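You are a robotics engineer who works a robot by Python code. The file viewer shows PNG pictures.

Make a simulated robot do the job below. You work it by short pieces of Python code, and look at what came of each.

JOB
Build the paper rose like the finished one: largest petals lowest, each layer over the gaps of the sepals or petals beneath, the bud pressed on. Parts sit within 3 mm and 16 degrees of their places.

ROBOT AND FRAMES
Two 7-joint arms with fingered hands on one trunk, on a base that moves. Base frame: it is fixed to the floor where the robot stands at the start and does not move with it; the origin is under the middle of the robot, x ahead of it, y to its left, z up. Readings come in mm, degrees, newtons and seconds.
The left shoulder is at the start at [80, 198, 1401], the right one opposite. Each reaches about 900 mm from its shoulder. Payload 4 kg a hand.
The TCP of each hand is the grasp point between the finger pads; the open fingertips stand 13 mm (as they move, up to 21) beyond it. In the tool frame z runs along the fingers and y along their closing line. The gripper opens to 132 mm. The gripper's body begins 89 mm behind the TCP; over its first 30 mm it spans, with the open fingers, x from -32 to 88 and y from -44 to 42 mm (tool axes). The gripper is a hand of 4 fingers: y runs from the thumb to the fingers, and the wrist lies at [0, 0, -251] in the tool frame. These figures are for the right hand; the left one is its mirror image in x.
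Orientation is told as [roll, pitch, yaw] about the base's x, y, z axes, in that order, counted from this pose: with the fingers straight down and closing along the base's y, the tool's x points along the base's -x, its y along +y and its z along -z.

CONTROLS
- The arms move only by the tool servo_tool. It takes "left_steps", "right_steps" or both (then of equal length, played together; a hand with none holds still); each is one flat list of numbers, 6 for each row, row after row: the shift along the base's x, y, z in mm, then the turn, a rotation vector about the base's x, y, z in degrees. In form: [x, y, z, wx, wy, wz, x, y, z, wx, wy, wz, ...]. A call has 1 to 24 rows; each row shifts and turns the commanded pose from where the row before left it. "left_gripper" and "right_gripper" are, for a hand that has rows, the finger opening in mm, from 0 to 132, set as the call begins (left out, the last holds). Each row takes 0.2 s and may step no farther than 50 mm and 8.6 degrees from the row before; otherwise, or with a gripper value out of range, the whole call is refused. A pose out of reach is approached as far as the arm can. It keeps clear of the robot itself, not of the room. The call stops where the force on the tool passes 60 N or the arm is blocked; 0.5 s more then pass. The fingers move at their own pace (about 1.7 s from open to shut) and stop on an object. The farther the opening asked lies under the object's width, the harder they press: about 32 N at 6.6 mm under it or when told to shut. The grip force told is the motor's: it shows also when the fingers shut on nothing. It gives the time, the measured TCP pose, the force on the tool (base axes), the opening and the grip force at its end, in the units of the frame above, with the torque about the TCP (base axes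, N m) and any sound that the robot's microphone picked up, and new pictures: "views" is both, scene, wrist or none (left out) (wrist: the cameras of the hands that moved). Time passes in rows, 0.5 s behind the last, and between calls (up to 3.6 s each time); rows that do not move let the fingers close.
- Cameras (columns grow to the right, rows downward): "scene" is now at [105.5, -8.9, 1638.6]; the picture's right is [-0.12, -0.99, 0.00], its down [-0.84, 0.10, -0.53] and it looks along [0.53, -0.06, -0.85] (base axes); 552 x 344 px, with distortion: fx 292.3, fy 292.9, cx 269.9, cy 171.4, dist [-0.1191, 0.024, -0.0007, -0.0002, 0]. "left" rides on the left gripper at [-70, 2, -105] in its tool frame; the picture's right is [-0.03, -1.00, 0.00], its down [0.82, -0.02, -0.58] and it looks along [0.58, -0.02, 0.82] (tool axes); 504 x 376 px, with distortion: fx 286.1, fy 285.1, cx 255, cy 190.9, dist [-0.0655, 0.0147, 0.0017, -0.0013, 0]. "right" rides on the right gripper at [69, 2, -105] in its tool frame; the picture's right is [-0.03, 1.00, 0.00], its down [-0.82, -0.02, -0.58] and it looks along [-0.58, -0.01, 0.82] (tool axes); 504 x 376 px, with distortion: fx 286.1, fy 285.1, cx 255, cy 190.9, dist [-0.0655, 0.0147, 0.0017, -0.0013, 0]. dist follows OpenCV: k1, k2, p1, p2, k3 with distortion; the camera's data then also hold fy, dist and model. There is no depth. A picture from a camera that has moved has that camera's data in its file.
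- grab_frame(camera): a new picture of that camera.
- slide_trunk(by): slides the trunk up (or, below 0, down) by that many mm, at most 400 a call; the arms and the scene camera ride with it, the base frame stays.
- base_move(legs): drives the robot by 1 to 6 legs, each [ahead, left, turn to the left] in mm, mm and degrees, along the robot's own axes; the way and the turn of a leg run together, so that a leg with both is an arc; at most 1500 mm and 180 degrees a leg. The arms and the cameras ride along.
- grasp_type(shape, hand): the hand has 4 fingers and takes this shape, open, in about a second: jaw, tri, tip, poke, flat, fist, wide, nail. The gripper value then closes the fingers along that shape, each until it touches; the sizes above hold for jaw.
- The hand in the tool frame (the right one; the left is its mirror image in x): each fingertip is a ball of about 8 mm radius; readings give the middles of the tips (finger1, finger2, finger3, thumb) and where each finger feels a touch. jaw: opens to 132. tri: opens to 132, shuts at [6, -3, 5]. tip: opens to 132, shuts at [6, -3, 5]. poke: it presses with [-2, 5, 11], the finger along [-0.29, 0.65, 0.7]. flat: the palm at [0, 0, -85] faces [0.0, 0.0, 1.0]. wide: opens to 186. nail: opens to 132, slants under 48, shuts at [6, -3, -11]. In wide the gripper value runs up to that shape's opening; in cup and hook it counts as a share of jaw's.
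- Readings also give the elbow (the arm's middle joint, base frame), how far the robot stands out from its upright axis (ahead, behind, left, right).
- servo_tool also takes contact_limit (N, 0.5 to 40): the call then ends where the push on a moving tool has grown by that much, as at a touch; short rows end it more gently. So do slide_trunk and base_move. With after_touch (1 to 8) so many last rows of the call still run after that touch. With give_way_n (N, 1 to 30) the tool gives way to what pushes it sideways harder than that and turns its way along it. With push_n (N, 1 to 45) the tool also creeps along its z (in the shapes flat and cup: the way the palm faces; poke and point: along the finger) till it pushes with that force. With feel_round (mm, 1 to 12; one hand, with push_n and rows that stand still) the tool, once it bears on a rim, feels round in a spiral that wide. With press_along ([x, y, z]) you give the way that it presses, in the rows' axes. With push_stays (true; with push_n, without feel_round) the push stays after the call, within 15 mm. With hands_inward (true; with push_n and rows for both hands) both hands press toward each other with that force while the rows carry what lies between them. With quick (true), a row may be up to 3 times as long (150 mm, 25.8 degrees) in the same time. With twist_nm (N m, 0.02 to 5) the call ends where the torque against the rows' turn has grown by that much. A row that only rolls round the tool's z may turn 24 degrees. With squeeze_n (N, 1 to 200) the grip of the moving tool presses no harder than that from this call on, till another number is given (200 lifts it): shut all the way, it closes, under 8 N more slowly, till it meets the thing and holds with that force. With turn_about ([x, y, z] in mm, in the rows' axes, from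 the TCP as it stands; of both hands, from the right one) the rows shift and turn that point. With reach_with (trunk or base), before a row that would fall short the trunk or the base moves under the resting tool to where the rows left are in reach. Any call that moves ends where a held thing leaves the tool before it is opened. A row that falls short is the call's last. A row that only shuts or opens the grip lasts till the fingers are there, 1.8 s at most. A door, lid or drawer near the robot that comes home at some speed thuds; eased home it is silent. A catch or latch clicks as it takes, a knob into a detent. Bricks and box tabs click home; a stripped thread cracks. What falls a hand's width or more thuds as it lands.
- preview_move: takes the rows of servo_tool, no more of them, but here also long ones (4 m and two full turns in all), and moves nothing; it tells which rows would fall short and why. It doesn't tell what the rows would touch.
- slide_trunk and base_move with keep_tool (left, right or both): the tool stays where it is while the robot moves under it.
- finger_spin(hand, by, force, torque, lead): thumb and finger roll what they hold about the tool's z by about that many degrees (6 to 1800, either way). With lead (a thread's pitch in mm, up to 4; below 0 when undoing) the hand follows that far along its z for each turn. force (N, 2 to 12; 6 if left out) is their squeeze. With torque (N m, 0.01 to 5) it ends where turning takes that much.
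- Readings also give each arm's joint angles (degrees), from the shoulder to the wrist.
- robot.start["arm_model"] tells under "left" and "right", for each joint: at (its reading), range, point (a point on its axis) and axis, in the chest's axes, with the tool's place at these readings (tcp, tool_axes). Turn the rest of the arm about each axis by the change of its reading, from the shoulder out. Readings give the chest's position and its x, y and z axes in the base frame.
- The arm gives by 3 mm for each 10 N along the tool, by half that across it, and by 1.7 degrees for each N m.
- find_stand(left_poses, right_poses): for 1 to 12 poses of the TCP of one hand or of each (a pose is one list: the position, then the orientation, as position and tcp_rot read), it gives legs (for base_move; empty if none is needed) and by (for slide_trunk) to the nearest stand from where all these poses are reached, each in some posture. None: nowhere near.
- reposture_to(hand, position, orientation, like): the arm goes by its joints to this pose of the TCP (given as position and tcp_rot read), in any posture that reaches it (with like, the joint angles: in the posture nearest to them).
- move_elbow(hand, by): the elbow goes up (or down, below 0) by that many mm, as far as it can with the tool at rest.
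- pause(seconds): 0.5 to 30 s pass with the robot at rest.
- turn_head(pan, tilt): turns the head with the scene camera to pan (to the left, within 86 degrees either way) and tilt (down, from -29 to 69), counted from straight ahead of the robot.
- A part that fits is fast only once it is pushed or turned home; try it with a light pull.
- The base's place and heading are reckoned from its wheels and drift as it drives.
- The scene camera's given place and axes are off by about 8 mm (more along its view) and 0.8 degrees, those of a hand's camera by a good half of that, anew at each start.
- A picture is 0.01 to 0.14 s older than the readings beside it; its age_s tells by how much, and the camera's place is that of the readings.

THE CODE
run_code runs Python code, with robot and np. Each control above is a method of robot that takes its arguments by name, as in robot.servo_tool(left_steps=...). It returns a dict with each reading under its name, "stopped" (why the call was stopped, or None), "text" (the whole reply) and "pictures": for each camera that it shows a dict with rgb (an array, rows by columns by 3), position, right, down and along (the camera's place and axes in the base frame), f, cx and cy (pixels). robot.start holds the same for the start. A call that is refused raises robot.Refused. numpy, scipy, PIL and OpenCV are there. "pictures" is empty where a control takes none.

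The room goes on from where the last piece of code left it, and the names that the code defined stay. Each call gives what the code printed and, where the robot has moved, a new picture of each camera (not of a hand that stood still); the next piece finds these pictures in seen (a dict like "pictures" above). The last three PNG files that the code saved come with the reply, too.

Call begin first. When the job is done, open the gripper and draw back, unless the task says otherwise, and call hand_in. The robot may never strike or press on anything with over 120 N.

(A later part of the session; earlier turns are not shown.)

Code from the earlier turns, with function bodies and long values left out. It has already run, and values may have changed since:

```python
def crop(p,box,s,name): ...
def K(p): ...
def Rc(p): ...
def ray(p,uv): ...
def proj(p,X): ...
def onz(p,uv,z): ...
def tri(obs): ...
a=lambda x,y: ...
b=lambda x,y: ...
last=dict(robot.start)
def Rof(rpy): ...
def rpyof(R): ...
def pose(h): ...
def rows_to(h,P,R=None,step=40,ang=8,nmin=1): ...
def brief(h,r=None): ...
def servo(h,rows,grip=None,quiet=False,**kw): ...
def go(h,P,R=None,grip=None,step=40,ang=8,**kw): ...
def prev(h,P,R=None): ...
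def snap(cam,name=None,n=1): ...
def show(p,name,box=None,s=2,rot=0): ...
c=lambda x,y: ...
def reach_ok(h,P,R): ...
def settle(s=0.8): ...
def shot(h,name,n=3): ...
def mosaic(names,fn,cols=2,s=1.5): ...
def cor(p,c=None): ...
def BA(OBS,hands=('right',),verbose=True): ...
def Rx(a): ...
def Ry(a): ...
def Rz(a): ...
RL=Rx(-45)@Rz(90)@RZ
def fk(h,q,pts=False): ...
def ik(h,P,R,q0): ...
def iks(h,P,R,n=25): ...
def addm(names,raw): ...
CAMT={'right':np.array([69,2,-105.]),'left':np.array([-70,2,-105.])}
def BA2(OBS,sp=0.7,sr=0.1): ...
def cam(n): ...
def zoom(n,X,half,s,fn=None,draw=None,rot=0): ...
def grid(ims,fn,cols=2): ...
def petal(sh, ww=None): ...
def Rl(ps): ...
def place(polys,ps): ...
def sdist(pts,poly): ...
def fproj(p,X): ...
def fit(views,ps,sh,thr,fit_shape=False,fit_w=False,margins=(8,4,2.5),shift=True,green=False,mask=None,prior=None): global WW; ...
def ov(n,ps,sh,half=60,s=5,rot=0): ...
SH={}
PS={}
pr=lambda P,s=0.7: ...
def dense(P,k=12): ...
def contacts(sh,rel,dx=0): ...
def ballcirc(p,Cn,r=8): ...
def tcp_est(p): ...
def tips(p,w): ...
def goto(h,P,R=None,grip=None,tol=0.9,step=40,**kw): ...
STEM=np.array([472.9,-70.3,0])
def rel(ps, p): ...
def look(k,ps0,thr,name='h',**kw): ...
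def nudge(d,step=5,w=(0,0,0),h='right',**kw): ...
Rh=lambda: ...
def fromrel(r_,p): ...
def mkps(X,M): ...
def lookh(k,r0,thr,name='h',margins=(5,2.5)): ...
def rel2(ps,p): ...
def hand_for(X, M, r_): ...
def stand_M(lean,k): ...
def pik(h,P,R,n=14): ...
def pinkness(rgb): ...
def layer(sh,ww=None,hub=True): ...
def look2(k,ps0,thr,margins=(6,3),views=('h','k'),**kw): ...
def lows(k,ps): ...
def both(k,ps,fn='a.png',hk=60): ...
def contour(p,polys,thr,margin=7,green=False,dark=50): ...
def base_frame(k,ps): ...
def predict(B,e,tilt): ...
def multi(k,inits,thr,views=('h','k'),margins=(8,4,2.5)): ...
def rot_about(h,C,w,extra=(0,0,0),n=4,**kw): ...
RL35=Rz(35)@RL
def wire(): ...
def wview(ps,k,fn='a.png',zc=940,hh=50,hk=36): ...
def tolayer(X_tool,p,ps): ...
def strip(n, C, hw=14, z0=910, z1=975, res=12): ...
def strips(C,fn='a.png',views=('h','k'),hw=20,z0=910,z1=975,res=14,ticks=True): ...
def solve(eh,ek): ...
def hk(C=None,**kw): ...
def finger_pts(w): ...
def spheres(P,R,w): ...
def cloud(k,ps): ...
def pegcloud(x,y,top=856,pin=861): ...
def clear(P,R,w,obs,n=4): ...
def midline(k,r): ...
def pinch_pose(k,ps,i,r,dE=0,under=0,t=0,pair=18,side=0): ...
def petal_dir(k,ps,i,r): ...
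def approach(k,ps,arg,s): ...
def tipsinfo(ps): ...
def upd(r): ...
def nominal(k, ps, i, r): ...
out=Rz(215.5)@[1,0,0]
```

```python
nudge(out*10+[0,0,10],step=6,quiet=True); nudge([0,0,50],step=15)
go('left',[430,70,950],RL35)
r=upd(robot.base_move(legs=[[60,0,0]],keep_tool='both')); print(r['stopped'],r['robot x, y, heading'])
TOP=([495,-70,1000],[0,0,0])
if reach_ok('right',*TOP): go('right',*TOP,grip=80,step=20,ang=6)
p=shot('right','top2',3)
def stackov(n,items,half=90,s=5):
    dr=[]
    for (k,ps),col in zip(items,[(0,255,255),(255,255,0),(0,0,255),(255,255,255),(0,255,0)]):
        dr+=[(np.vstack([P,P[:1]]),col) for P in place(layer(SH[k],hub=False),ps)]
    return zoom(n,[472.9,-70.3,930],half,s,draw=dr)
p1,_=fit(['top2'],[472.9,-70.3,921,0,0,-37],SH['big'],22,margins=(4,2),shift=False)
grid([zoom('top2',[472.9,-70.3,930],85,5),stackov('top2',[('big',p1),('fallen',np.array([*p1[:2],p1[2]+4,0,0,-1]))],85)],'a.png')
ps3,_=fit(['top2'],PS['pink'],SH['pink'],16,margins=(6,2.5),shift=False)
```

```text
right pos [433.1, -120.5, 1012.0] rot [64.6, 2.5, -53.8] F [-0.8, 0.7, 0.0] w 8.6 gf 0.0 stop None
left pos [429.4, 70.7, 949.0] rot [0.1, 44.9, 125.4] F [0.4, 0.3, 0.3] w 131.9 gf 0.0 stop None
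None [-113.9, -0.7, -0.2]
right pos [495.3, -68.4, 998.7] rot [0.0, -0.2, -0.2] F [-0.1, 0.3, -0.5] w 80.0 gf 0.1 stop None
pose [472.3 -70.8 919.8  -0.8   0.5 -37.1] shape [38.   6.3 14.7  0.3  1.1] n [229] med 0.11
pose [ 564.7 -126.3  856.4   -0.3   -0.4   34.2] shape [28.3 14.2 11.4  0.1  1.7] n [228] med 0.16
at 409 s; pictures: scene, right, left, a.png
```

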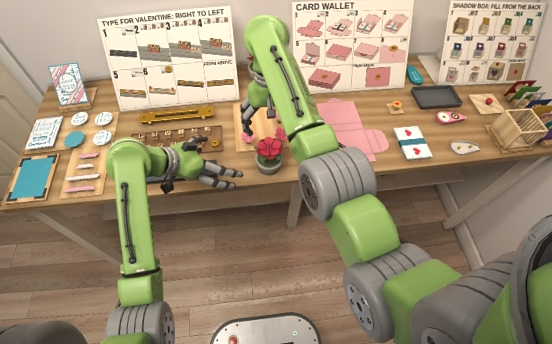

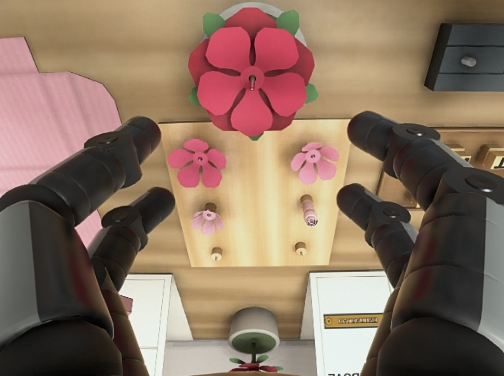

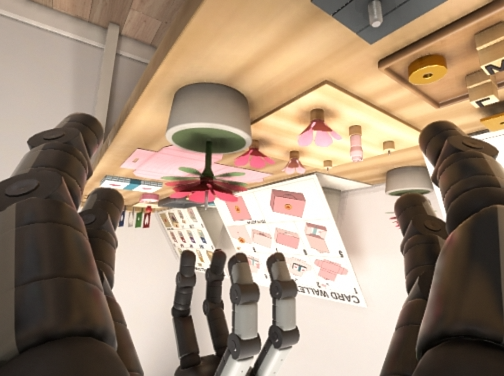

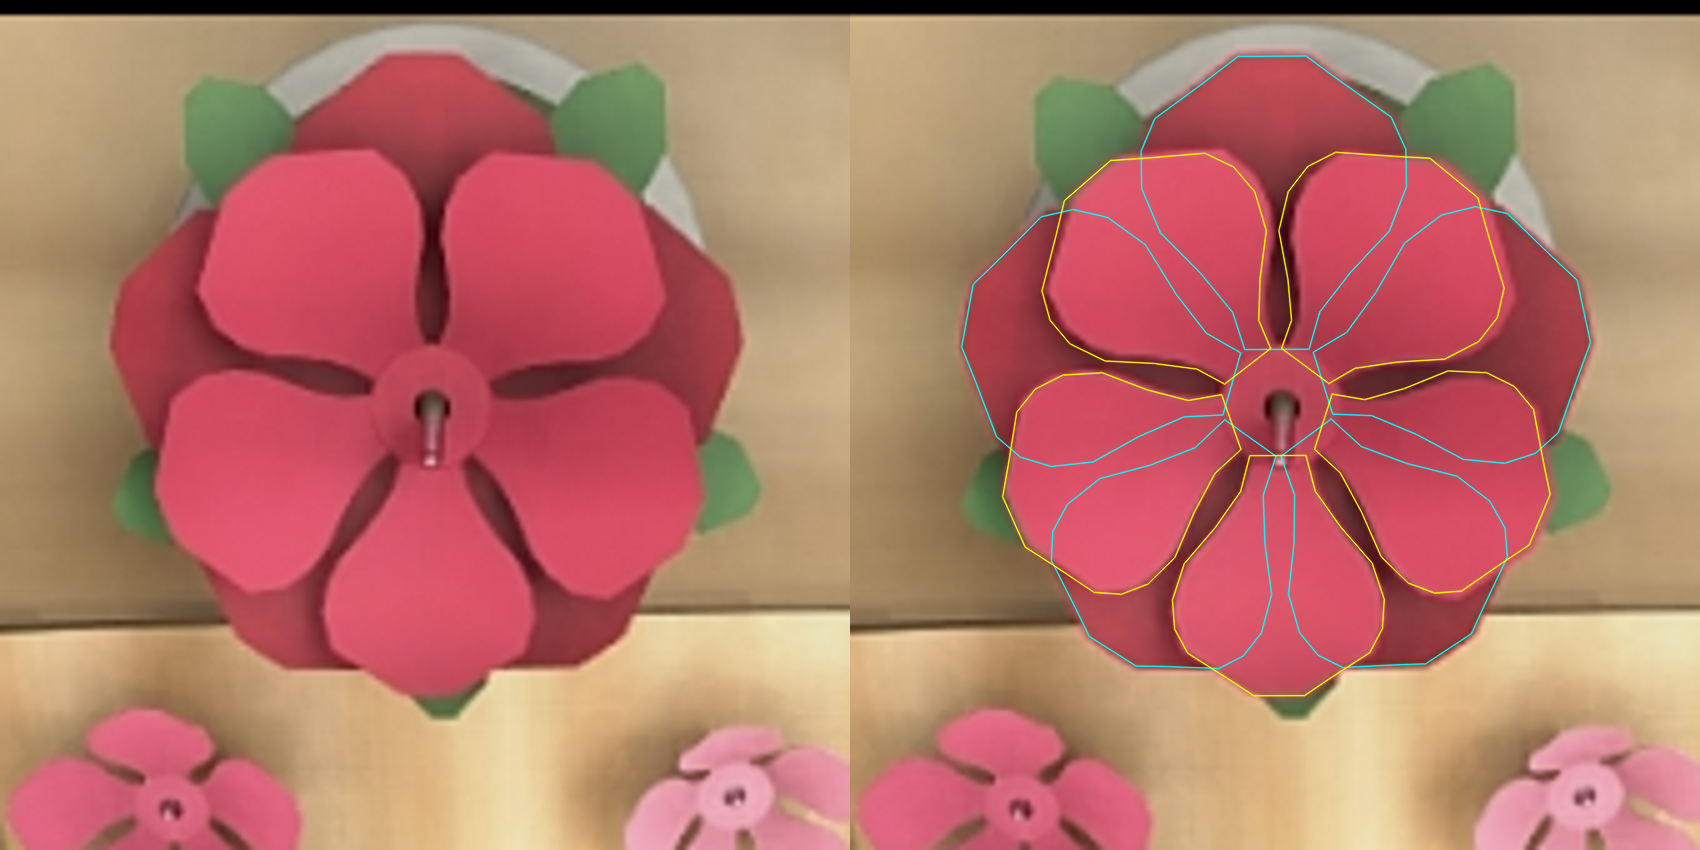

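```python
def chord(k): return np.degrees(np.arctan2(SH[k][1]+1,SH[k][0]-6))
POT=np.array([[472.9+r*np.cos(a_),-70.3+r*np.sin(a_),z] for a_ in np.linspace(0,6.28,60) for r,z in ((44,888),(42,870),(40,850),(45,917),(38,928),(33,936),(28,943),(20,945))])
k='pink'; arg=dict(i=3,r=22,dE=chord(k)-midline(k,22)[1],under=0.5); print(arg)
OB={'small':cloud('small',PS['small']),'lpink':cloud('lpink',PS['lpink']),'self':cloud(k,PS[k]),'pot':POT,'peg':pegcloud(*PS[k][:2],855,861)}
P,R=pinch_pose(k,PS[k],**arg); dv=petal_dir(k,PS[k],3,22); print(P.round(1),rpyof(R).round(1))
for s in (25,12,6,0): print(s,clear(P+dv*s,R,9,OB))
P1=P+dv*22
if reach_ok('right',[570,-170,990],R):
    go('right',[570,-170,990],R,grip=10,step=20,ang=6)
    if reach_ok('right',P,R): goto('right',P1,R,step=12)
print(last['right_joint angles'],last['chest position'])
LP=[500,40,925];LR=Rz(35)@RL
if reach_ok('left',LP,LR): go('left',LP,LR,step=20)
ps,r_=look2(k,PS[k],16,margins=(6,2.5),shift=False); print((ps-PS[k]).round(1)); both(k,ps,hk=45)
```

```text
{'i': 3, 'r': 22, 'dE': np.float64(6.979179252667453), 'under': 0.5}
[ 571.4 -156.2  874.2] [ 55.5   0.1 -19.9]
25 [(('Btop0', 'self'), 13.2), (('Btopn', 'self'), 14.0), (('Bund0', 'self'), 14.7), (('Aund0', 'floor'), 15.5)]
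12 [(('Bund0', 'self'), 5.2), (('Btop0', 'self'), 5.8), (('Aund0', 'floor'), 9.5), (('Aund1', 'floor'), 9.5)]
6 [(('Bund0', 'self'), 3.5), (('Btop0', 'self'), 5.0), (('Aund0', 'floor'), 6.8), (('Aund1', 'floor'), 6.8)]
0 [(('Bund0', 'floor'), 3.1), (('Aund0', 'floor'), 4.0), (('Aund1', 'floor'), 4.0), (('Bund0', 'self'), 4.0)]
right pos [571.8, -171.7, 989.6] rot [55.6, 0.1, -20.1] F [0.4, -0.4, -0.2] w 9.2 gf 0.1 stop None
right pos [564.7, -174.6, 884.3] rot [55.7, 0.3, -19.5] F [-1.2, -0.6, -0.4] w 9.2 gf 0.1 stop None
[18.1, 41.1, 13.8, 20.6, 86.2, -96.9, -71.8] [-110.4, -0.0, 1333.5]
left pos [499.6, 41.0, 925.3] rot [0.1, 44.9, 125.2] F [-0.1, 0.4, -0.7] w 131.9 gf 0.0 stop None
pose [ 562.1 -124.6  860.4   -0.6    0.8   34.1] shape [28.3 14.2 11.4  0.1  1.7] n [324, 137] med 0.57
rel [-17.9   6.6 -50.7 -56.4   0.3  53.5]
[-1.1  1.1  1.  -0.4  0.6  0.1]
at 420 s; pictures: scene, right, left, a.png
```

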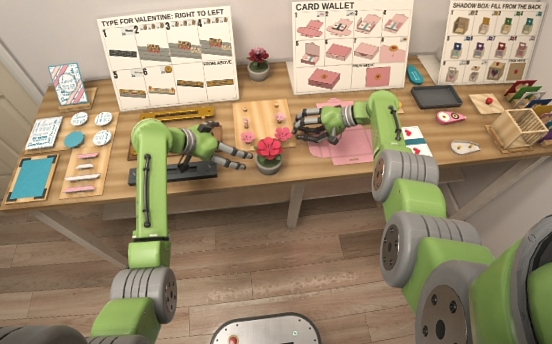

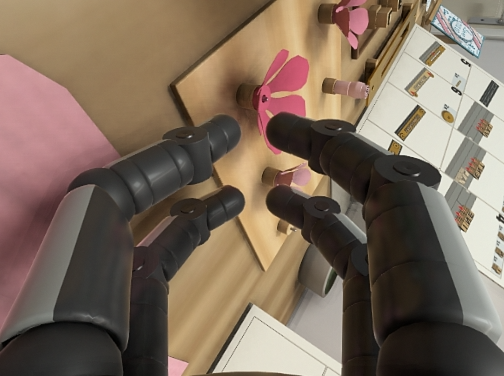

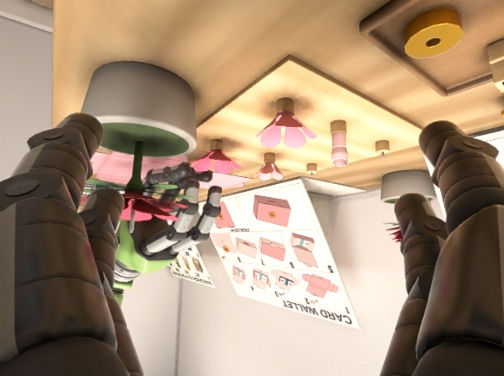

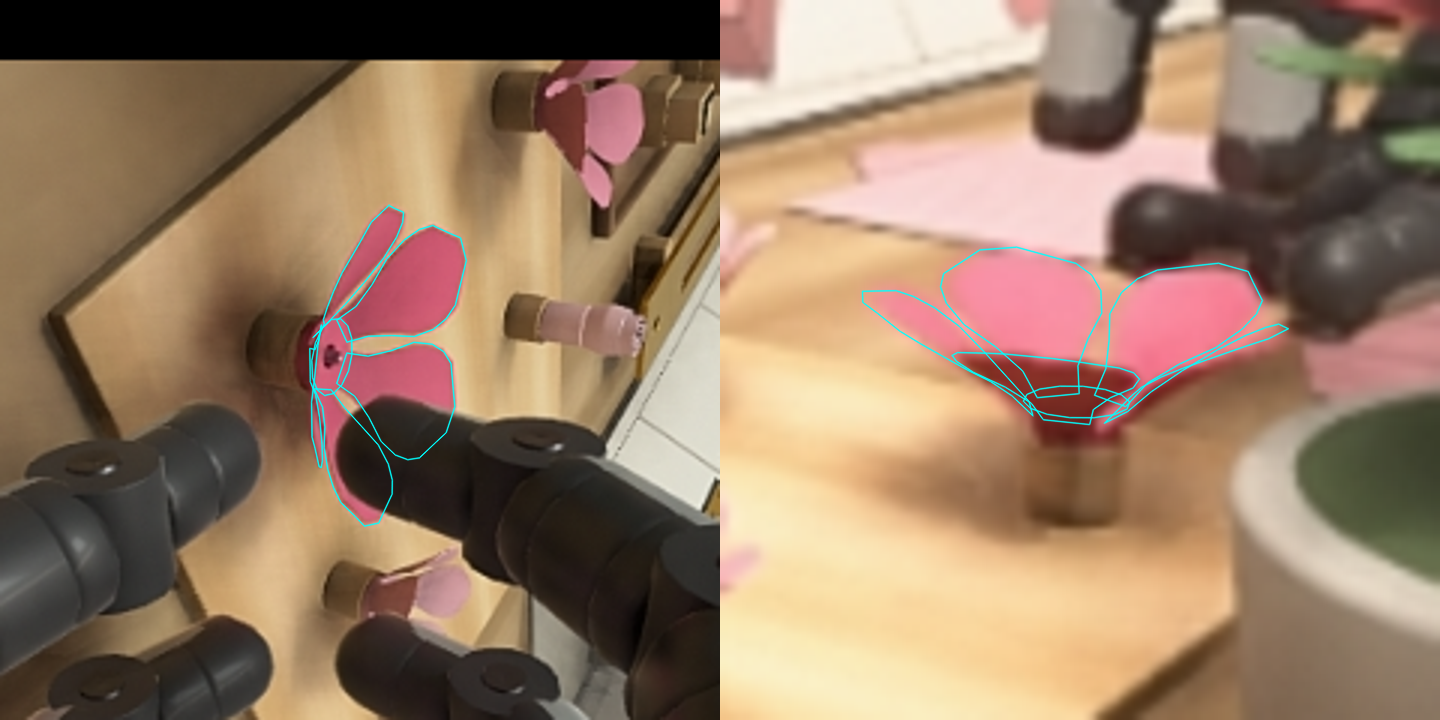

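```python
nudge(approach(k,ps,arg,8),step=3)
ps,r_=look2(k,ps,16,margins=(5,2.5),shift=False); tipsinfo(ps)
nudge(approach(k,ps,arg,0),step=2,contact_limit=3)
ps,r_=look2(k,ps,16,margins=(5,2.5),shift=False); tipsinfo(ps); print(approach(k,ps,arg,0)); both(k,ps,hk=45)
```

```text
move [ 4.2 12.1 -4.5]
right pos [569.0, -163.4, 879.7] rot [55.6, 0.3, -19.5] F [-0.5, 0.7, 0.9] w 9.2 gf 0.0 stop None
pose [ 563.2 -125.6  860.4   -0.5    0.7   34.1] shape [28.3 14.2 11.4  0.1  1.7] n [363, 83] med 0.53
rel [-17.9   3.1 -38.3 -56.3   0.2  53.5]
[(3, array([22.6,  0. , 27.5])), (3, array([36.6, -0. ,  4.8]))] None
move [ 2.4  7.2 -4.1]
right pos [571.6, -155.3, 876.1] rot [55.6, 0.3, -19.6] F [0.7, 0.7, -0.1] w 9.2 gf 0.1 stop None
pose [ 563.3 -124.8  860.7   -0.5    0.6   34.2] shape [28.3 14.2 11.4  0.1  1.7] n [388, 77] med 0.55
rel [-18.    2.2 -30.1 -56.4   0.2  53.6]
[(3, array([15.2, -0. , 23.7])), (3, array([29.3, -0.1,  0.9]))] None
move [ 0.1  0.3 -0.2]
[ 0.06242779  0.34906981 -0.19100501]
at 426 s; pictures: scene, right, a.png
```

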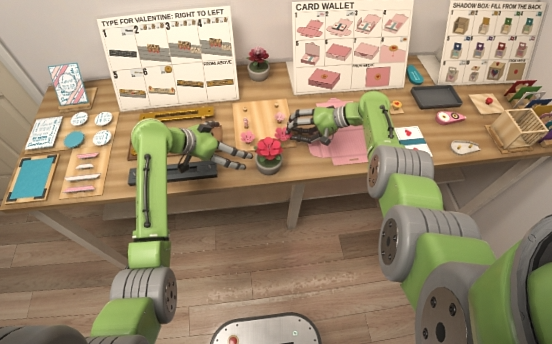

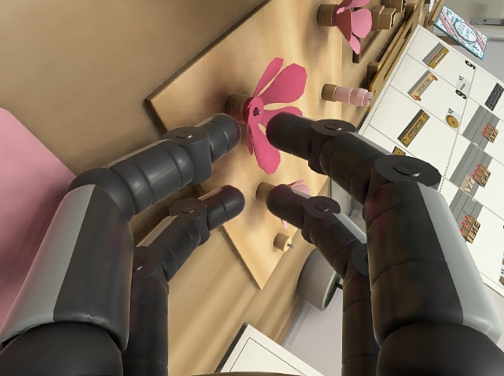

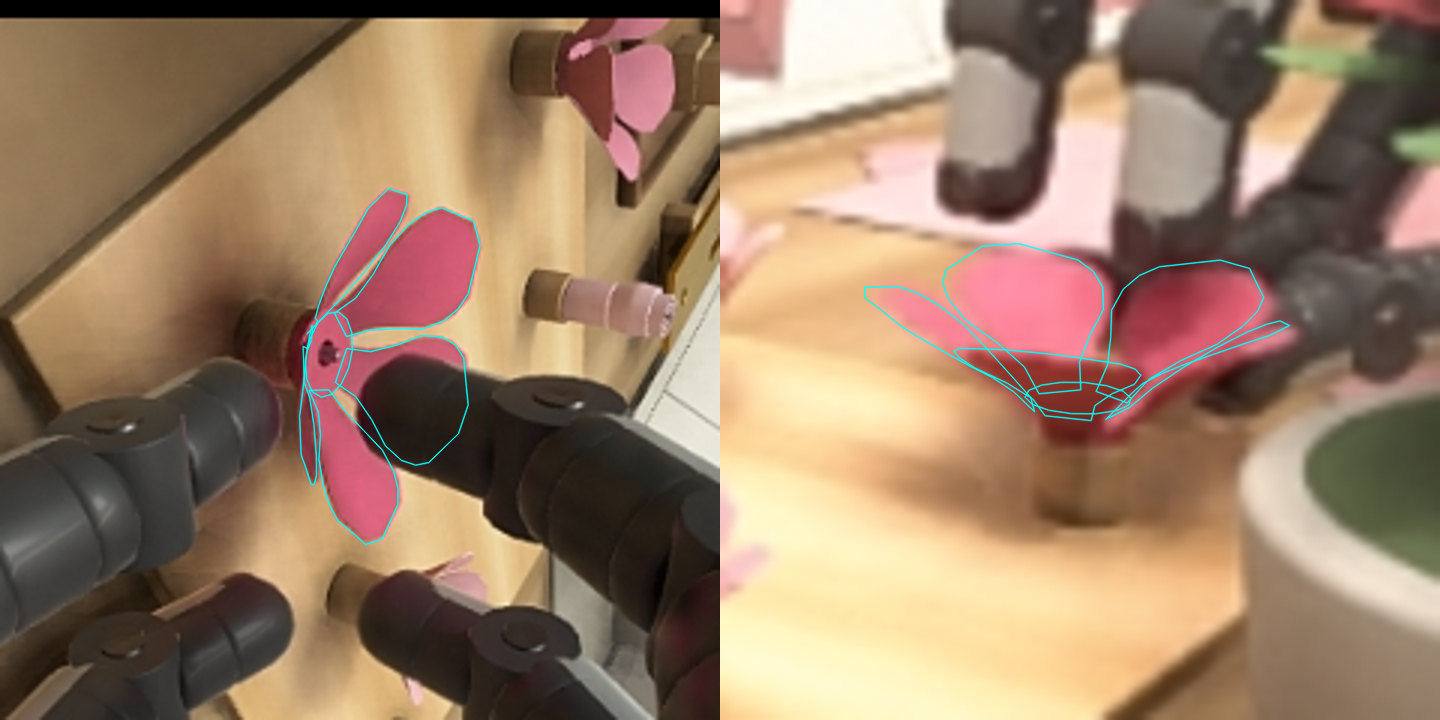

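```python
servo('right',[[0]*6]*6,0,squeeze_n=3); settle(1.0); print(last['right_fingertips'],last.get('right_touch'),last['right_grip_force'])
ps,r_=look2(k,ps,16,margins=(8,4,2.5),shift=False); tipsinfo(ps)
nudge([0,0,9],step=1.5,contact_limit=4); nudge([0,0,25],step=5)
ps,r_in=look2(k,(r_,),16,margins=(8,4,2.5),shift=False); tipsinfo(ps); both(k,ps,hk=45)
```

```text
right pos [571.6, -155.7, 876.3] rot [55.7, 0.2, -19.5] F [0.4, 0.5, -0.9] w 0.1 gf 3.1 stop None
[[18.9, 7.0, 4.9], [-18.6, 5.3, 6.1], [-17.6, -6.8, 6.6], [18.5, -5.6, 6.3]] [[17.8, 0.5, 4.9], None, None, [17.4, 0.1, 6.3]] 2.6
pose [ 563.3 -123.9  862.9   -3.1    0.6   33.1] shape [28.3 14.2 11.4  0.1  1.7] n [323, 58] med 0.53
rel [-18.3   4.6 -29.7 -58.8  -0.8  52.9]
[(3, array([20. ,  0.1, 14.9])), (3, array([25.3,  0.5,  3.4]))] [[17.6, 1.3, 5.0], None, None, [18.0, 0.6, 6.4]]
right pos [571.7, -155.4, 886.6] rot [55.6, 0.3, -19.5] F [-0.2, -0.4, -0.3] w 0.1 gf 2.9 stop None
right pos [571.0, -156.6, 910.5] rot [55.6, 0.3, -19.5] F [0.5, 0.1, -0.6] w 0.1 gf 3.3 stop None
pose [ 563.  -123.3  896.7   -2.4    0.    33.4] shape [28.3 14.2 11.4  0.1  1.7] n [309, 54] med 0.43
rel [-17.4   4.9 -31.  -58.   -1.4  53.5]
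[(3, array([20.3,  0.1, 14.9])), (3, array([26.5, -0.5,  4.2]))] [[17.6, 0.5, 6.3], None, None, [17.5, 0.3, 5.2]]
at 435 s; pictures: scene, right, a.png
```

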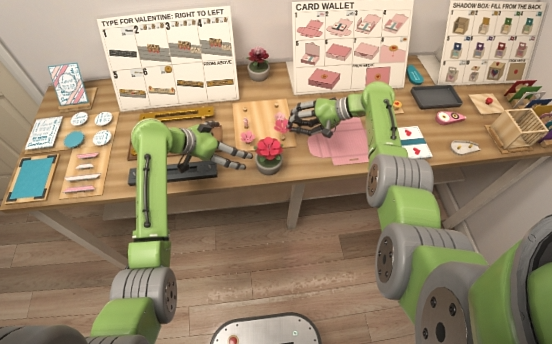

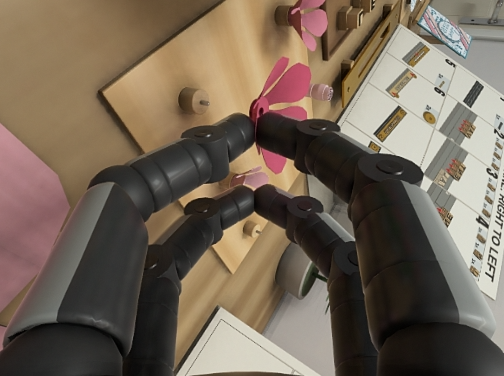

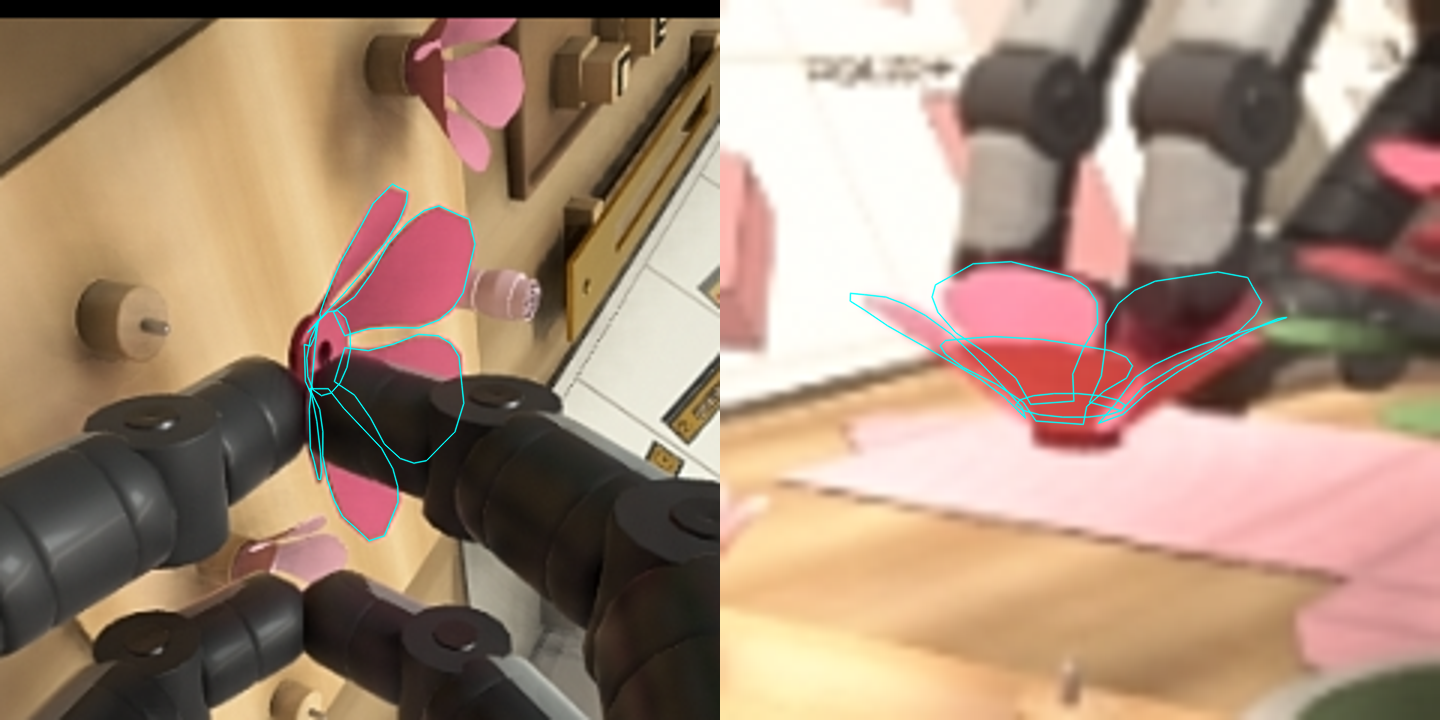

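```python
r_in=np.array([-17.8,4.7,-30.3,-58.2,-1.1,53.3])
MT=Rz(35); P,R=hand_for([472.9,-70.3,985],MT,r_in); print(P.round(1),rpyof(R).round(1))
LOBS=STEM+Rz(35)@np.array([0,88,0])+[0,0,922]
go('left',[470,50,935],RL35,step=20,quiet=True); go('left',LOBS,RL35,step=20)
go('right',[565,-150,P[2]],R,step=15)
if reach_ok('right',P,R): go('right',P,R,step=12)
r=goto('right',P-[0,0,25],R,step=4)
print(last['right_joint angles'],last['right_elbow'],last['chest position'])
hk()
```

```text
[ 481.4 -102.7  996.7] [ 58.2   0.9 -17.8]
left pos [424.1, 1.2, 923.7] rot [-0.5, 45.2, 124.3] F [0.5, -0.2, -0.2] w 131.9 gf 0.1 stop None
right pos [565.5, -149.2, 997.1] rot [58.0, 0.6, -17.8] F [0.4, -0.2, -0.7] w 0.1 gf 2.9 stop None
right pos [482.0, -103.0, 995.2] rot [58.4, 1.1, -17.9] F [-0.4, 0.3, 0.3] w 0.1 gf 2.6 stop None
right pos [481.5, -101.6, 971.8] rot [58.0, 0.6, -18.0] F [0.9, 1.2, -0.7] w 0.1 gf 3.1 stop None
[13.4, -0.8, 54.4, 45.3, 93.9, -111.1, -43.5] [118.0, -231.9, 1095.5] [-111.4, -0.8, 1334.0]
h lateral [ 0.76 -0.65  0.  ]
k lateral [-0.81 -0.59  0.  ]
at 445 s; pictures: scene, right, left, a.png
```

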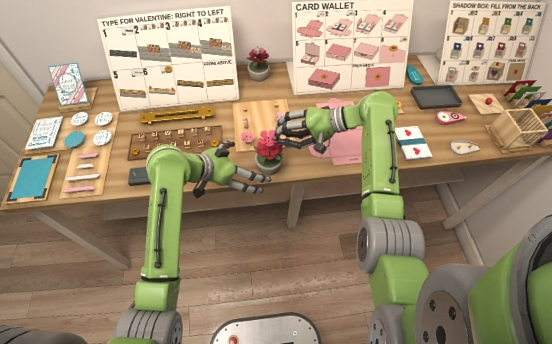

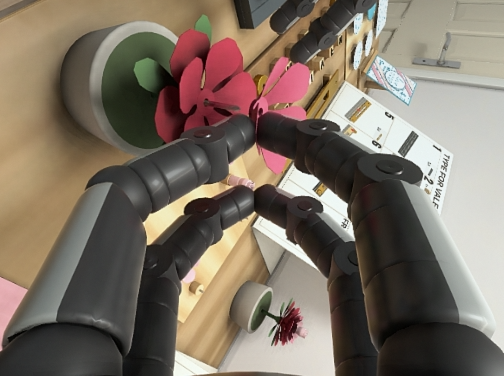

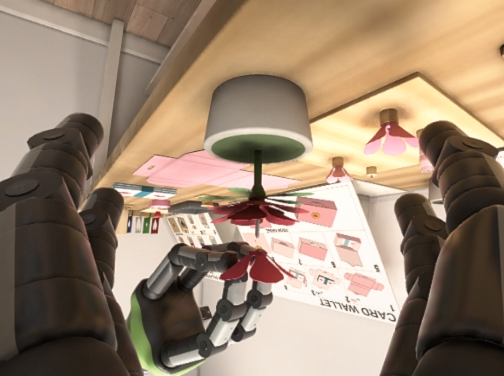

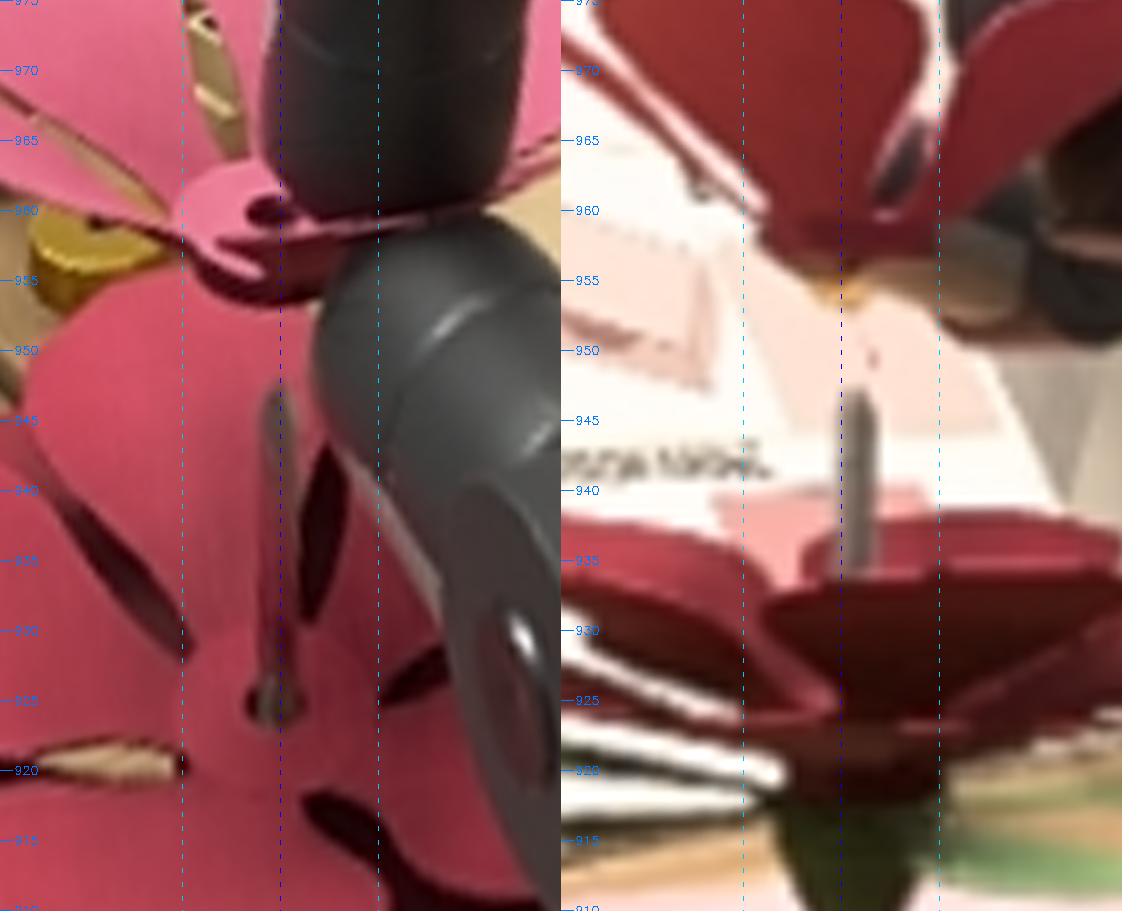

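```python
nudge(-solve(-0.2,0)+[0,0,-7],step=2); settle(1); hk(z0=928,z1=968,res=20,hw=15)
```

```text
error [-0.12  0.17]
right pos [481.6, -102.9, 965.3] rot [58.1, 0.6, -17.8] F [0.4, 0.7, -0.3] w 0.1 gf 3.0 stop None
h lateral [ 0.77 -0.64  0.  ]
k lateral [-0.81 -0.59  0.  ]
at 449 s; pictures: scene, right, a.png
```

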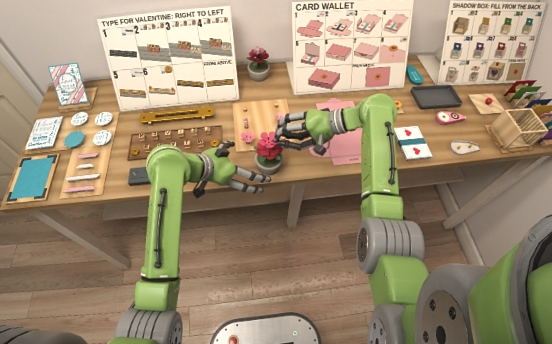

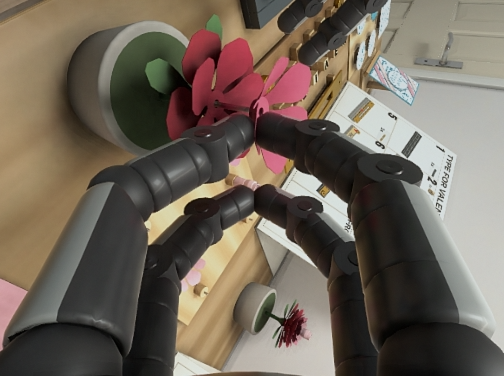

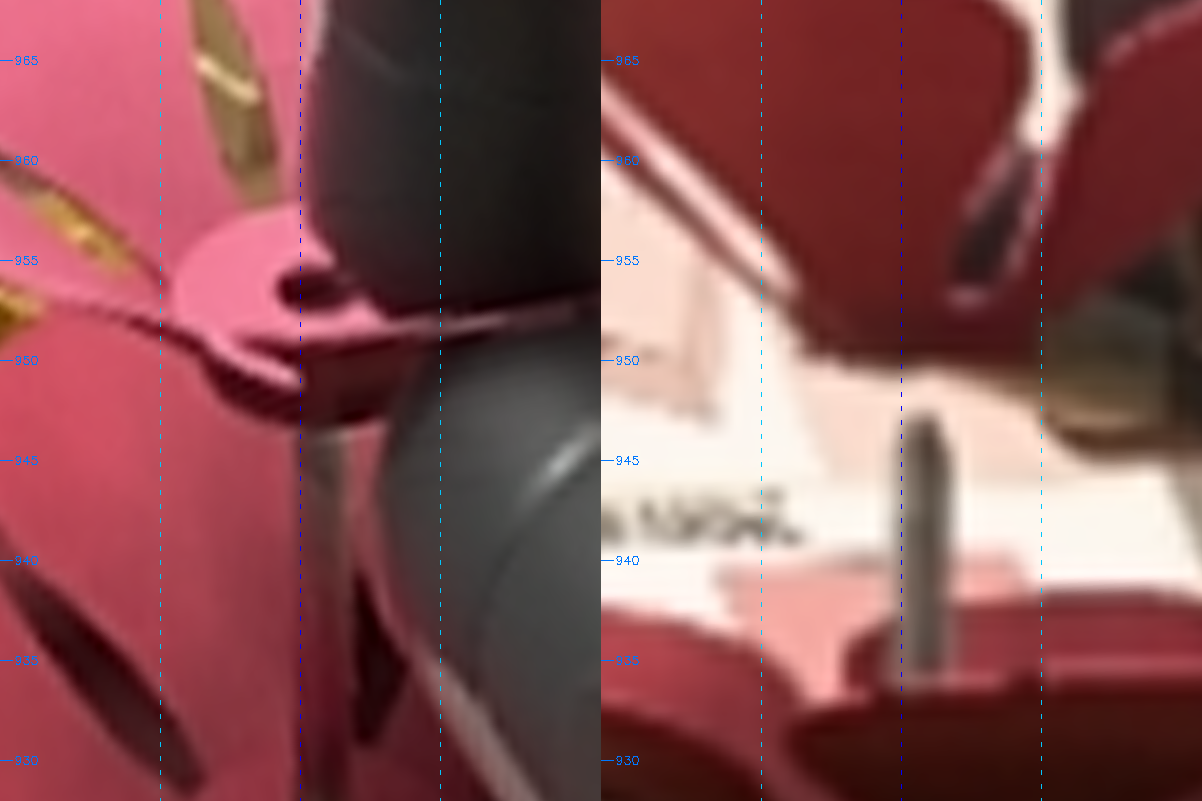

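```python
nudge(-solve(-0.3,-0.3)+[0,0,-1],step=1,quiet=True); nudge([0,0,-9],step=1.5,contact_limit=3); hk(hw=35,z0=910,z1=975,res=12); print(last.get('right_touch'))
```

```text
error [0.02 0.49]
right pos [481.6, -102.2, 957.1] rot [58.0, 0.6, -18.1] F [0.2, -0.3, 0.2] w 0.1 gf 3.4 stop None
h lateral [ 0.76 -0.65  0.  ]
k lateral [-0.81 -0.59  0.  ]
[[18.1, 1.2, 5.6], None, None, [17.8, 0.7, 5.7]]
at 453 s; pictures: scene, right, a.png
```

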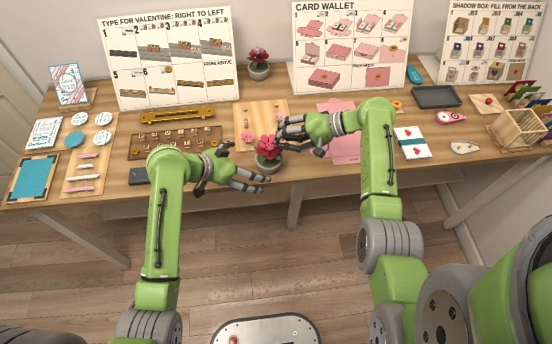

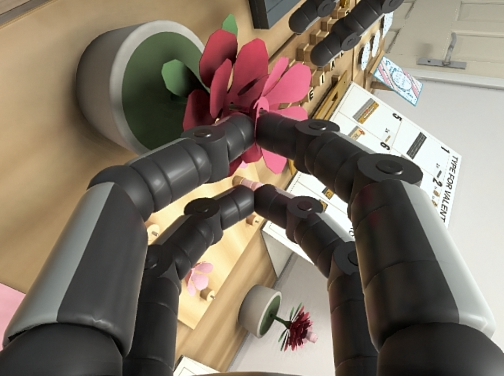

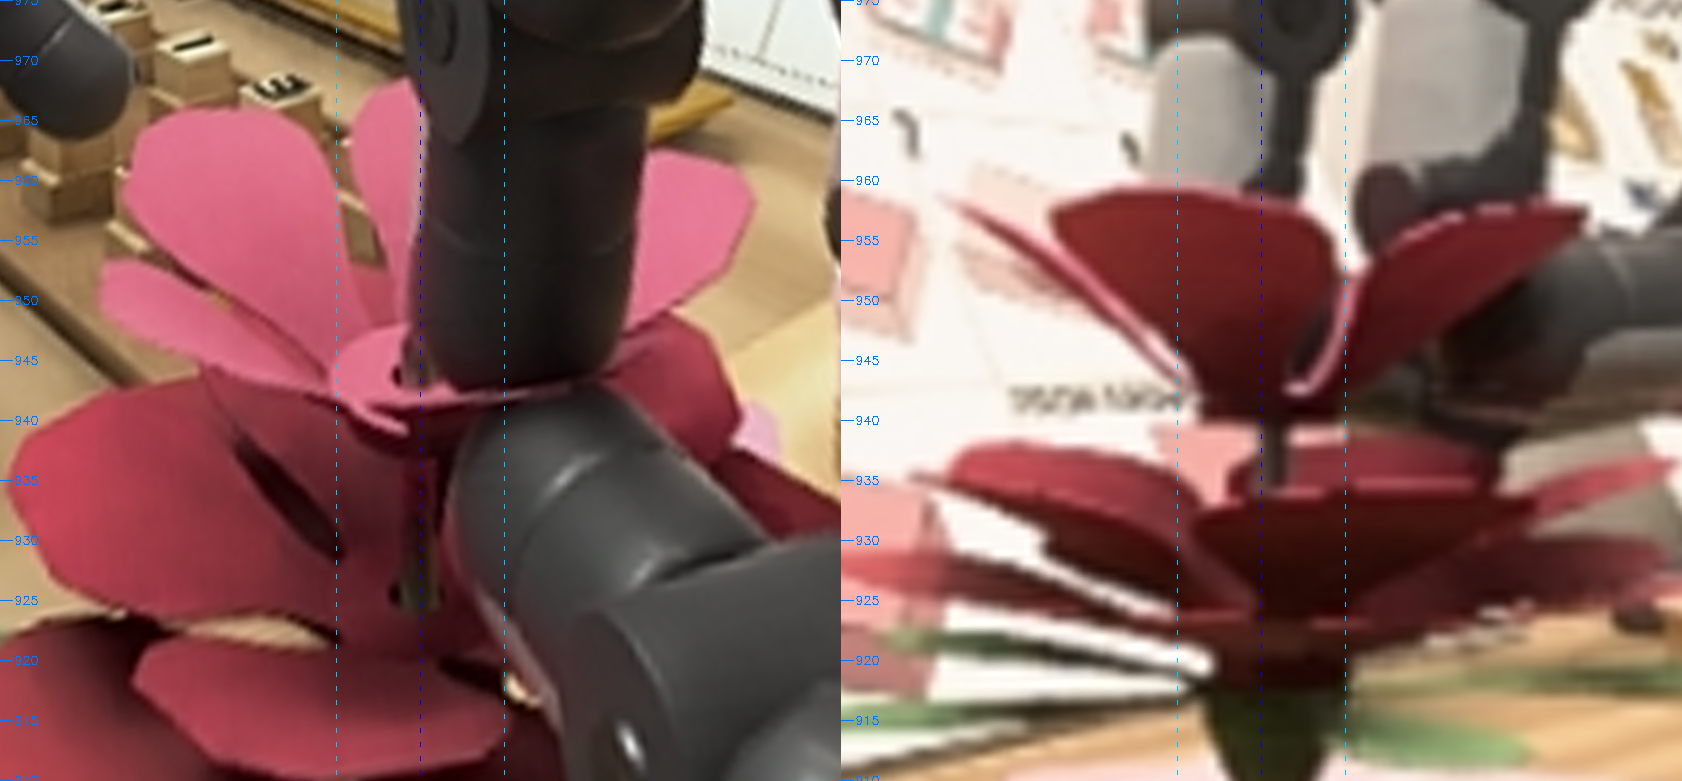

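```python
servo('right',[[0]*6]*2,6.5); print(last['right_fingertips'],last.get('right_touch'))
hk(fn='b.png',hw=35,z0=910,z1=975,res=10)
out=Rz(251)@[1,0,0]
nudge(out*20+[0,0,5],step=2,contact_limit=4)
hk(hw=35,z0=910,z1=975,res=12)
```

```text
right pos [481.5, -102.1, 957.0] rot [58.0, 0.6, -18.1] F [0.1, -0.3, 0.0] w 5.4 gf 0.1 stop None
[[17.1, 11.4, 5.0], [-18.2, 10.4, 6.3], [-18.1, -11.3, 6.4], [18.5, -12.3, 5.7]] None
h lateral [ 0.76 -0.65  0.  ]
k lateral [-0.81 -0.59  0.  ]
right pos [475.4, -121.5, 961.4] rot [58.0, 0.6, -18.1] F [-0.8, -0.5, -0.2] w 5.3 gf 0.0 stop None
h lateral [ 0.79 -0.61  0.  ]
k lateral [-0.81 -0.59  0.  ]
at 460 s; pictures: scene, right, b.png, a.png
```

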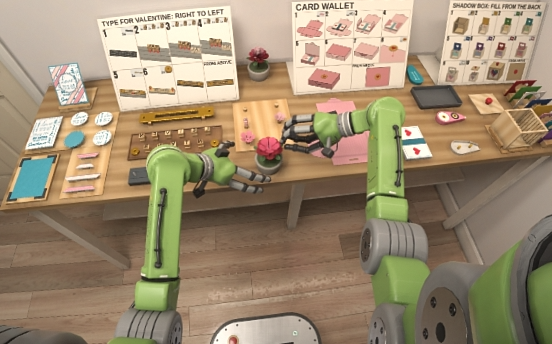

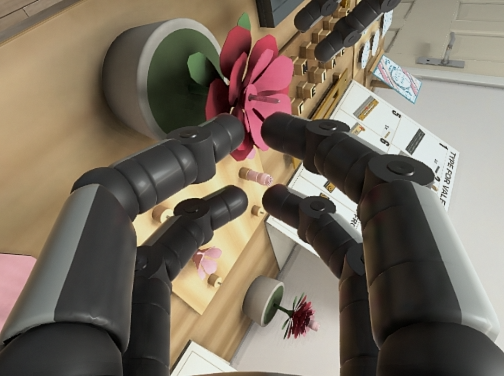

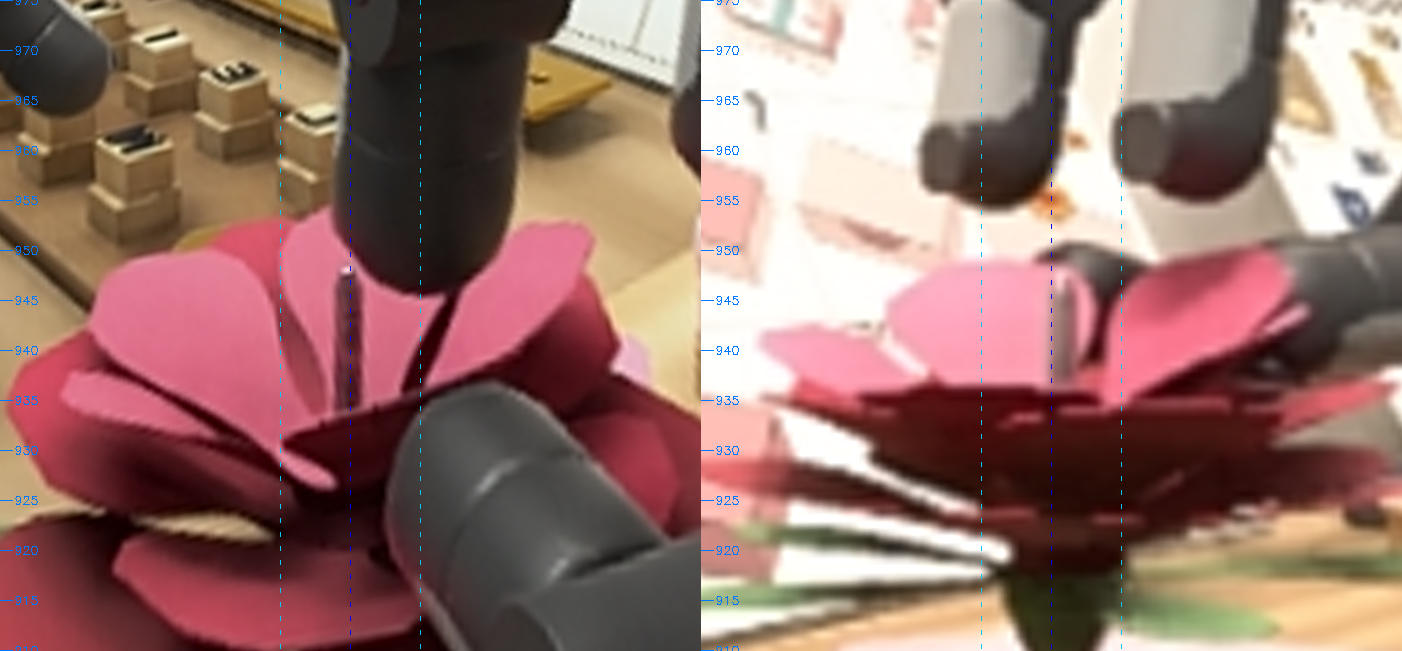

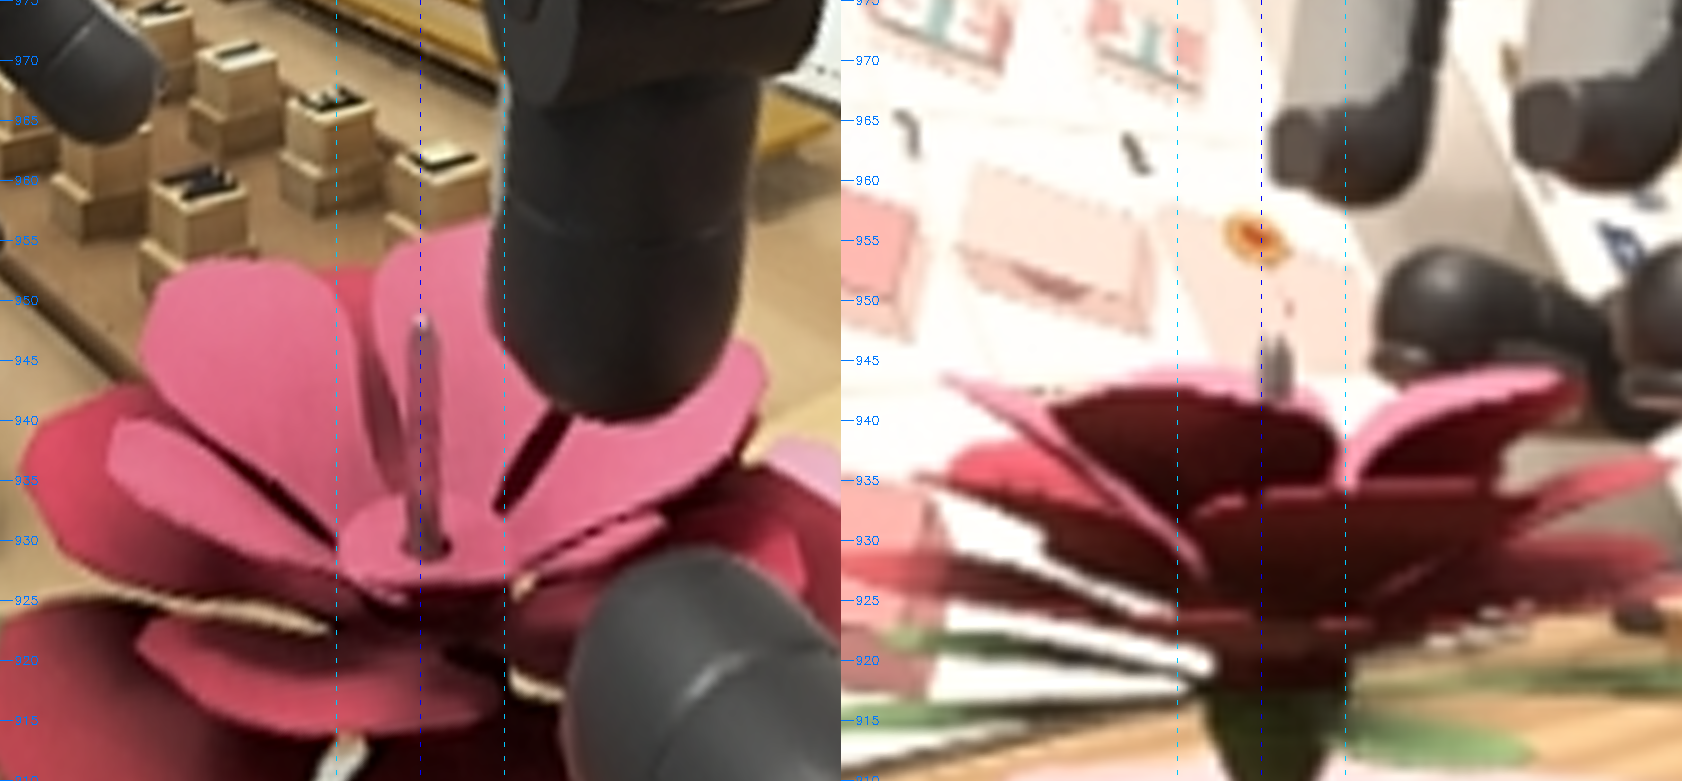

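```python
nudge(out*10+[0,0,10],step=6,quiet=True); nudge([0,0,45],step=15)
go('left',[430,70,950],RL35,quiet=True)
TOP=([495,-70,1005],[0,0,0])
if reach_ok('right',*TOP): go('right',*TOP,grip=80,step=20,ang=6)
p=shot('right','top3',3)
p1,_=fit(['top3'],[472.9,-70.3,921,0,0,-37],SH['big'],22,margins=(4,2),shift=False)
grid([zoom('top3',[472.9,-70.3,930],85,5),stackov('top3',[('big',p1),('fallen',np.array([*p1[:2],p1[2]+4,0,0,-2])),('pink',np.array([*p1[:2],p1[2]+8,0,0,35]))],85)],'a.png')
k='lpink'; arg=dict(i=4,r=18.5,dE=chord(k)-midline(k,18.5)[1]-1,under=1.5); print(arg)
POT=np.array([[472.9+r*np.cos(a_),-70.3+r*np.sin(a_),z] for a_ in np.linspace(0,6.28,60) for r,z in ((44,888),(42,870),(40,850),(45,917),(38,928),(33,936),(28,944),(1,947))])
OB={'small':cloud('small',PS['small']),'self':cloud(k,PS[k]),'pot':POT,'peg':pegcloud(*PS[k][:2],855,861),'peg3':pegcloud(*PS['pink'][:2],855,861),'bud':pegcloud(626.7,-15.5,884,884)}
P,R=pinch_pose(k,PS[k],**arg); dv=petal_dir(k,PS[k],4,18.5); print(P.round(1),rpyof(R).round(1),'cam',(P+R@CAMT['right']).round(0))
for s in (22,12,6,0): print(s,clear(P+dv*s,R,9,OB),clear(P+dv*s,R,9,{'pot':POT},8)[-1],round(np.linalg.norm(POT-(P+dv*s+R@CAMT['right']),axis=1).min(),1))
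```

```text
right pos [472.9, -131.9, 1016.1] rot [58.0, 0.6, -18.1] F [0.4, -0.2, -0.2] w 5.3 gf 0.1 stop None
right pos [493.8, -69.1, 1003.2] rot [0.1, 0.4, 0.2] F [0.5, -0.6, 0.2] w 80.6 gf 0.1 stop None
pose [473.1 -70.7 919.4  -0.3   0.6 -37.2] shape [38.   6.3 14.7  0.3  1.1] n [219] med 0.11
{'i': 4, 'r': 18.5, 'dE': np.float64(3.1267275738531737), 'under': 1.5}
[580.1 -37.4 875.1] [47.7  0.2 -2.9] cam [ 508. -110.  947.]
22 [(('Bund0', 'self'), 11.8), (('Btop0', 'self'), 12.8), (('Bundn', 'self'), 13.2), (('Btopn', 'self'), 14.5)] (('Aund2', 'floor'), 30.4) 41.8
12 [(('Bund0', 'self'), 4.7), (('Btop0', 'self'), 7.1), (('Bundn', 'self'), 10.0), (('cam', 'pot'), 10.9)] (('Aund2', 'floor'), 24.1) 32.9
6 [(('Bund0', 'self'), 2.8), (('Btop0', 'self'), 5.8), (('cam', 'pot'), 5.9), (('Aund0', 'floor'), 8.5)] (('Aund2', 'floor'), 20.3) 27.9
0 [(('cam', 'pot'), 0.9), (('Bund0', 'self'), 3.6), (('Aund0', 'floor'), 4.7), (('Aund1', 'floor'), 4.7)] (('Aund2', 'floor'), 16.5) 22.9
at 467 s; pictures: scene, right, left, a.png
```

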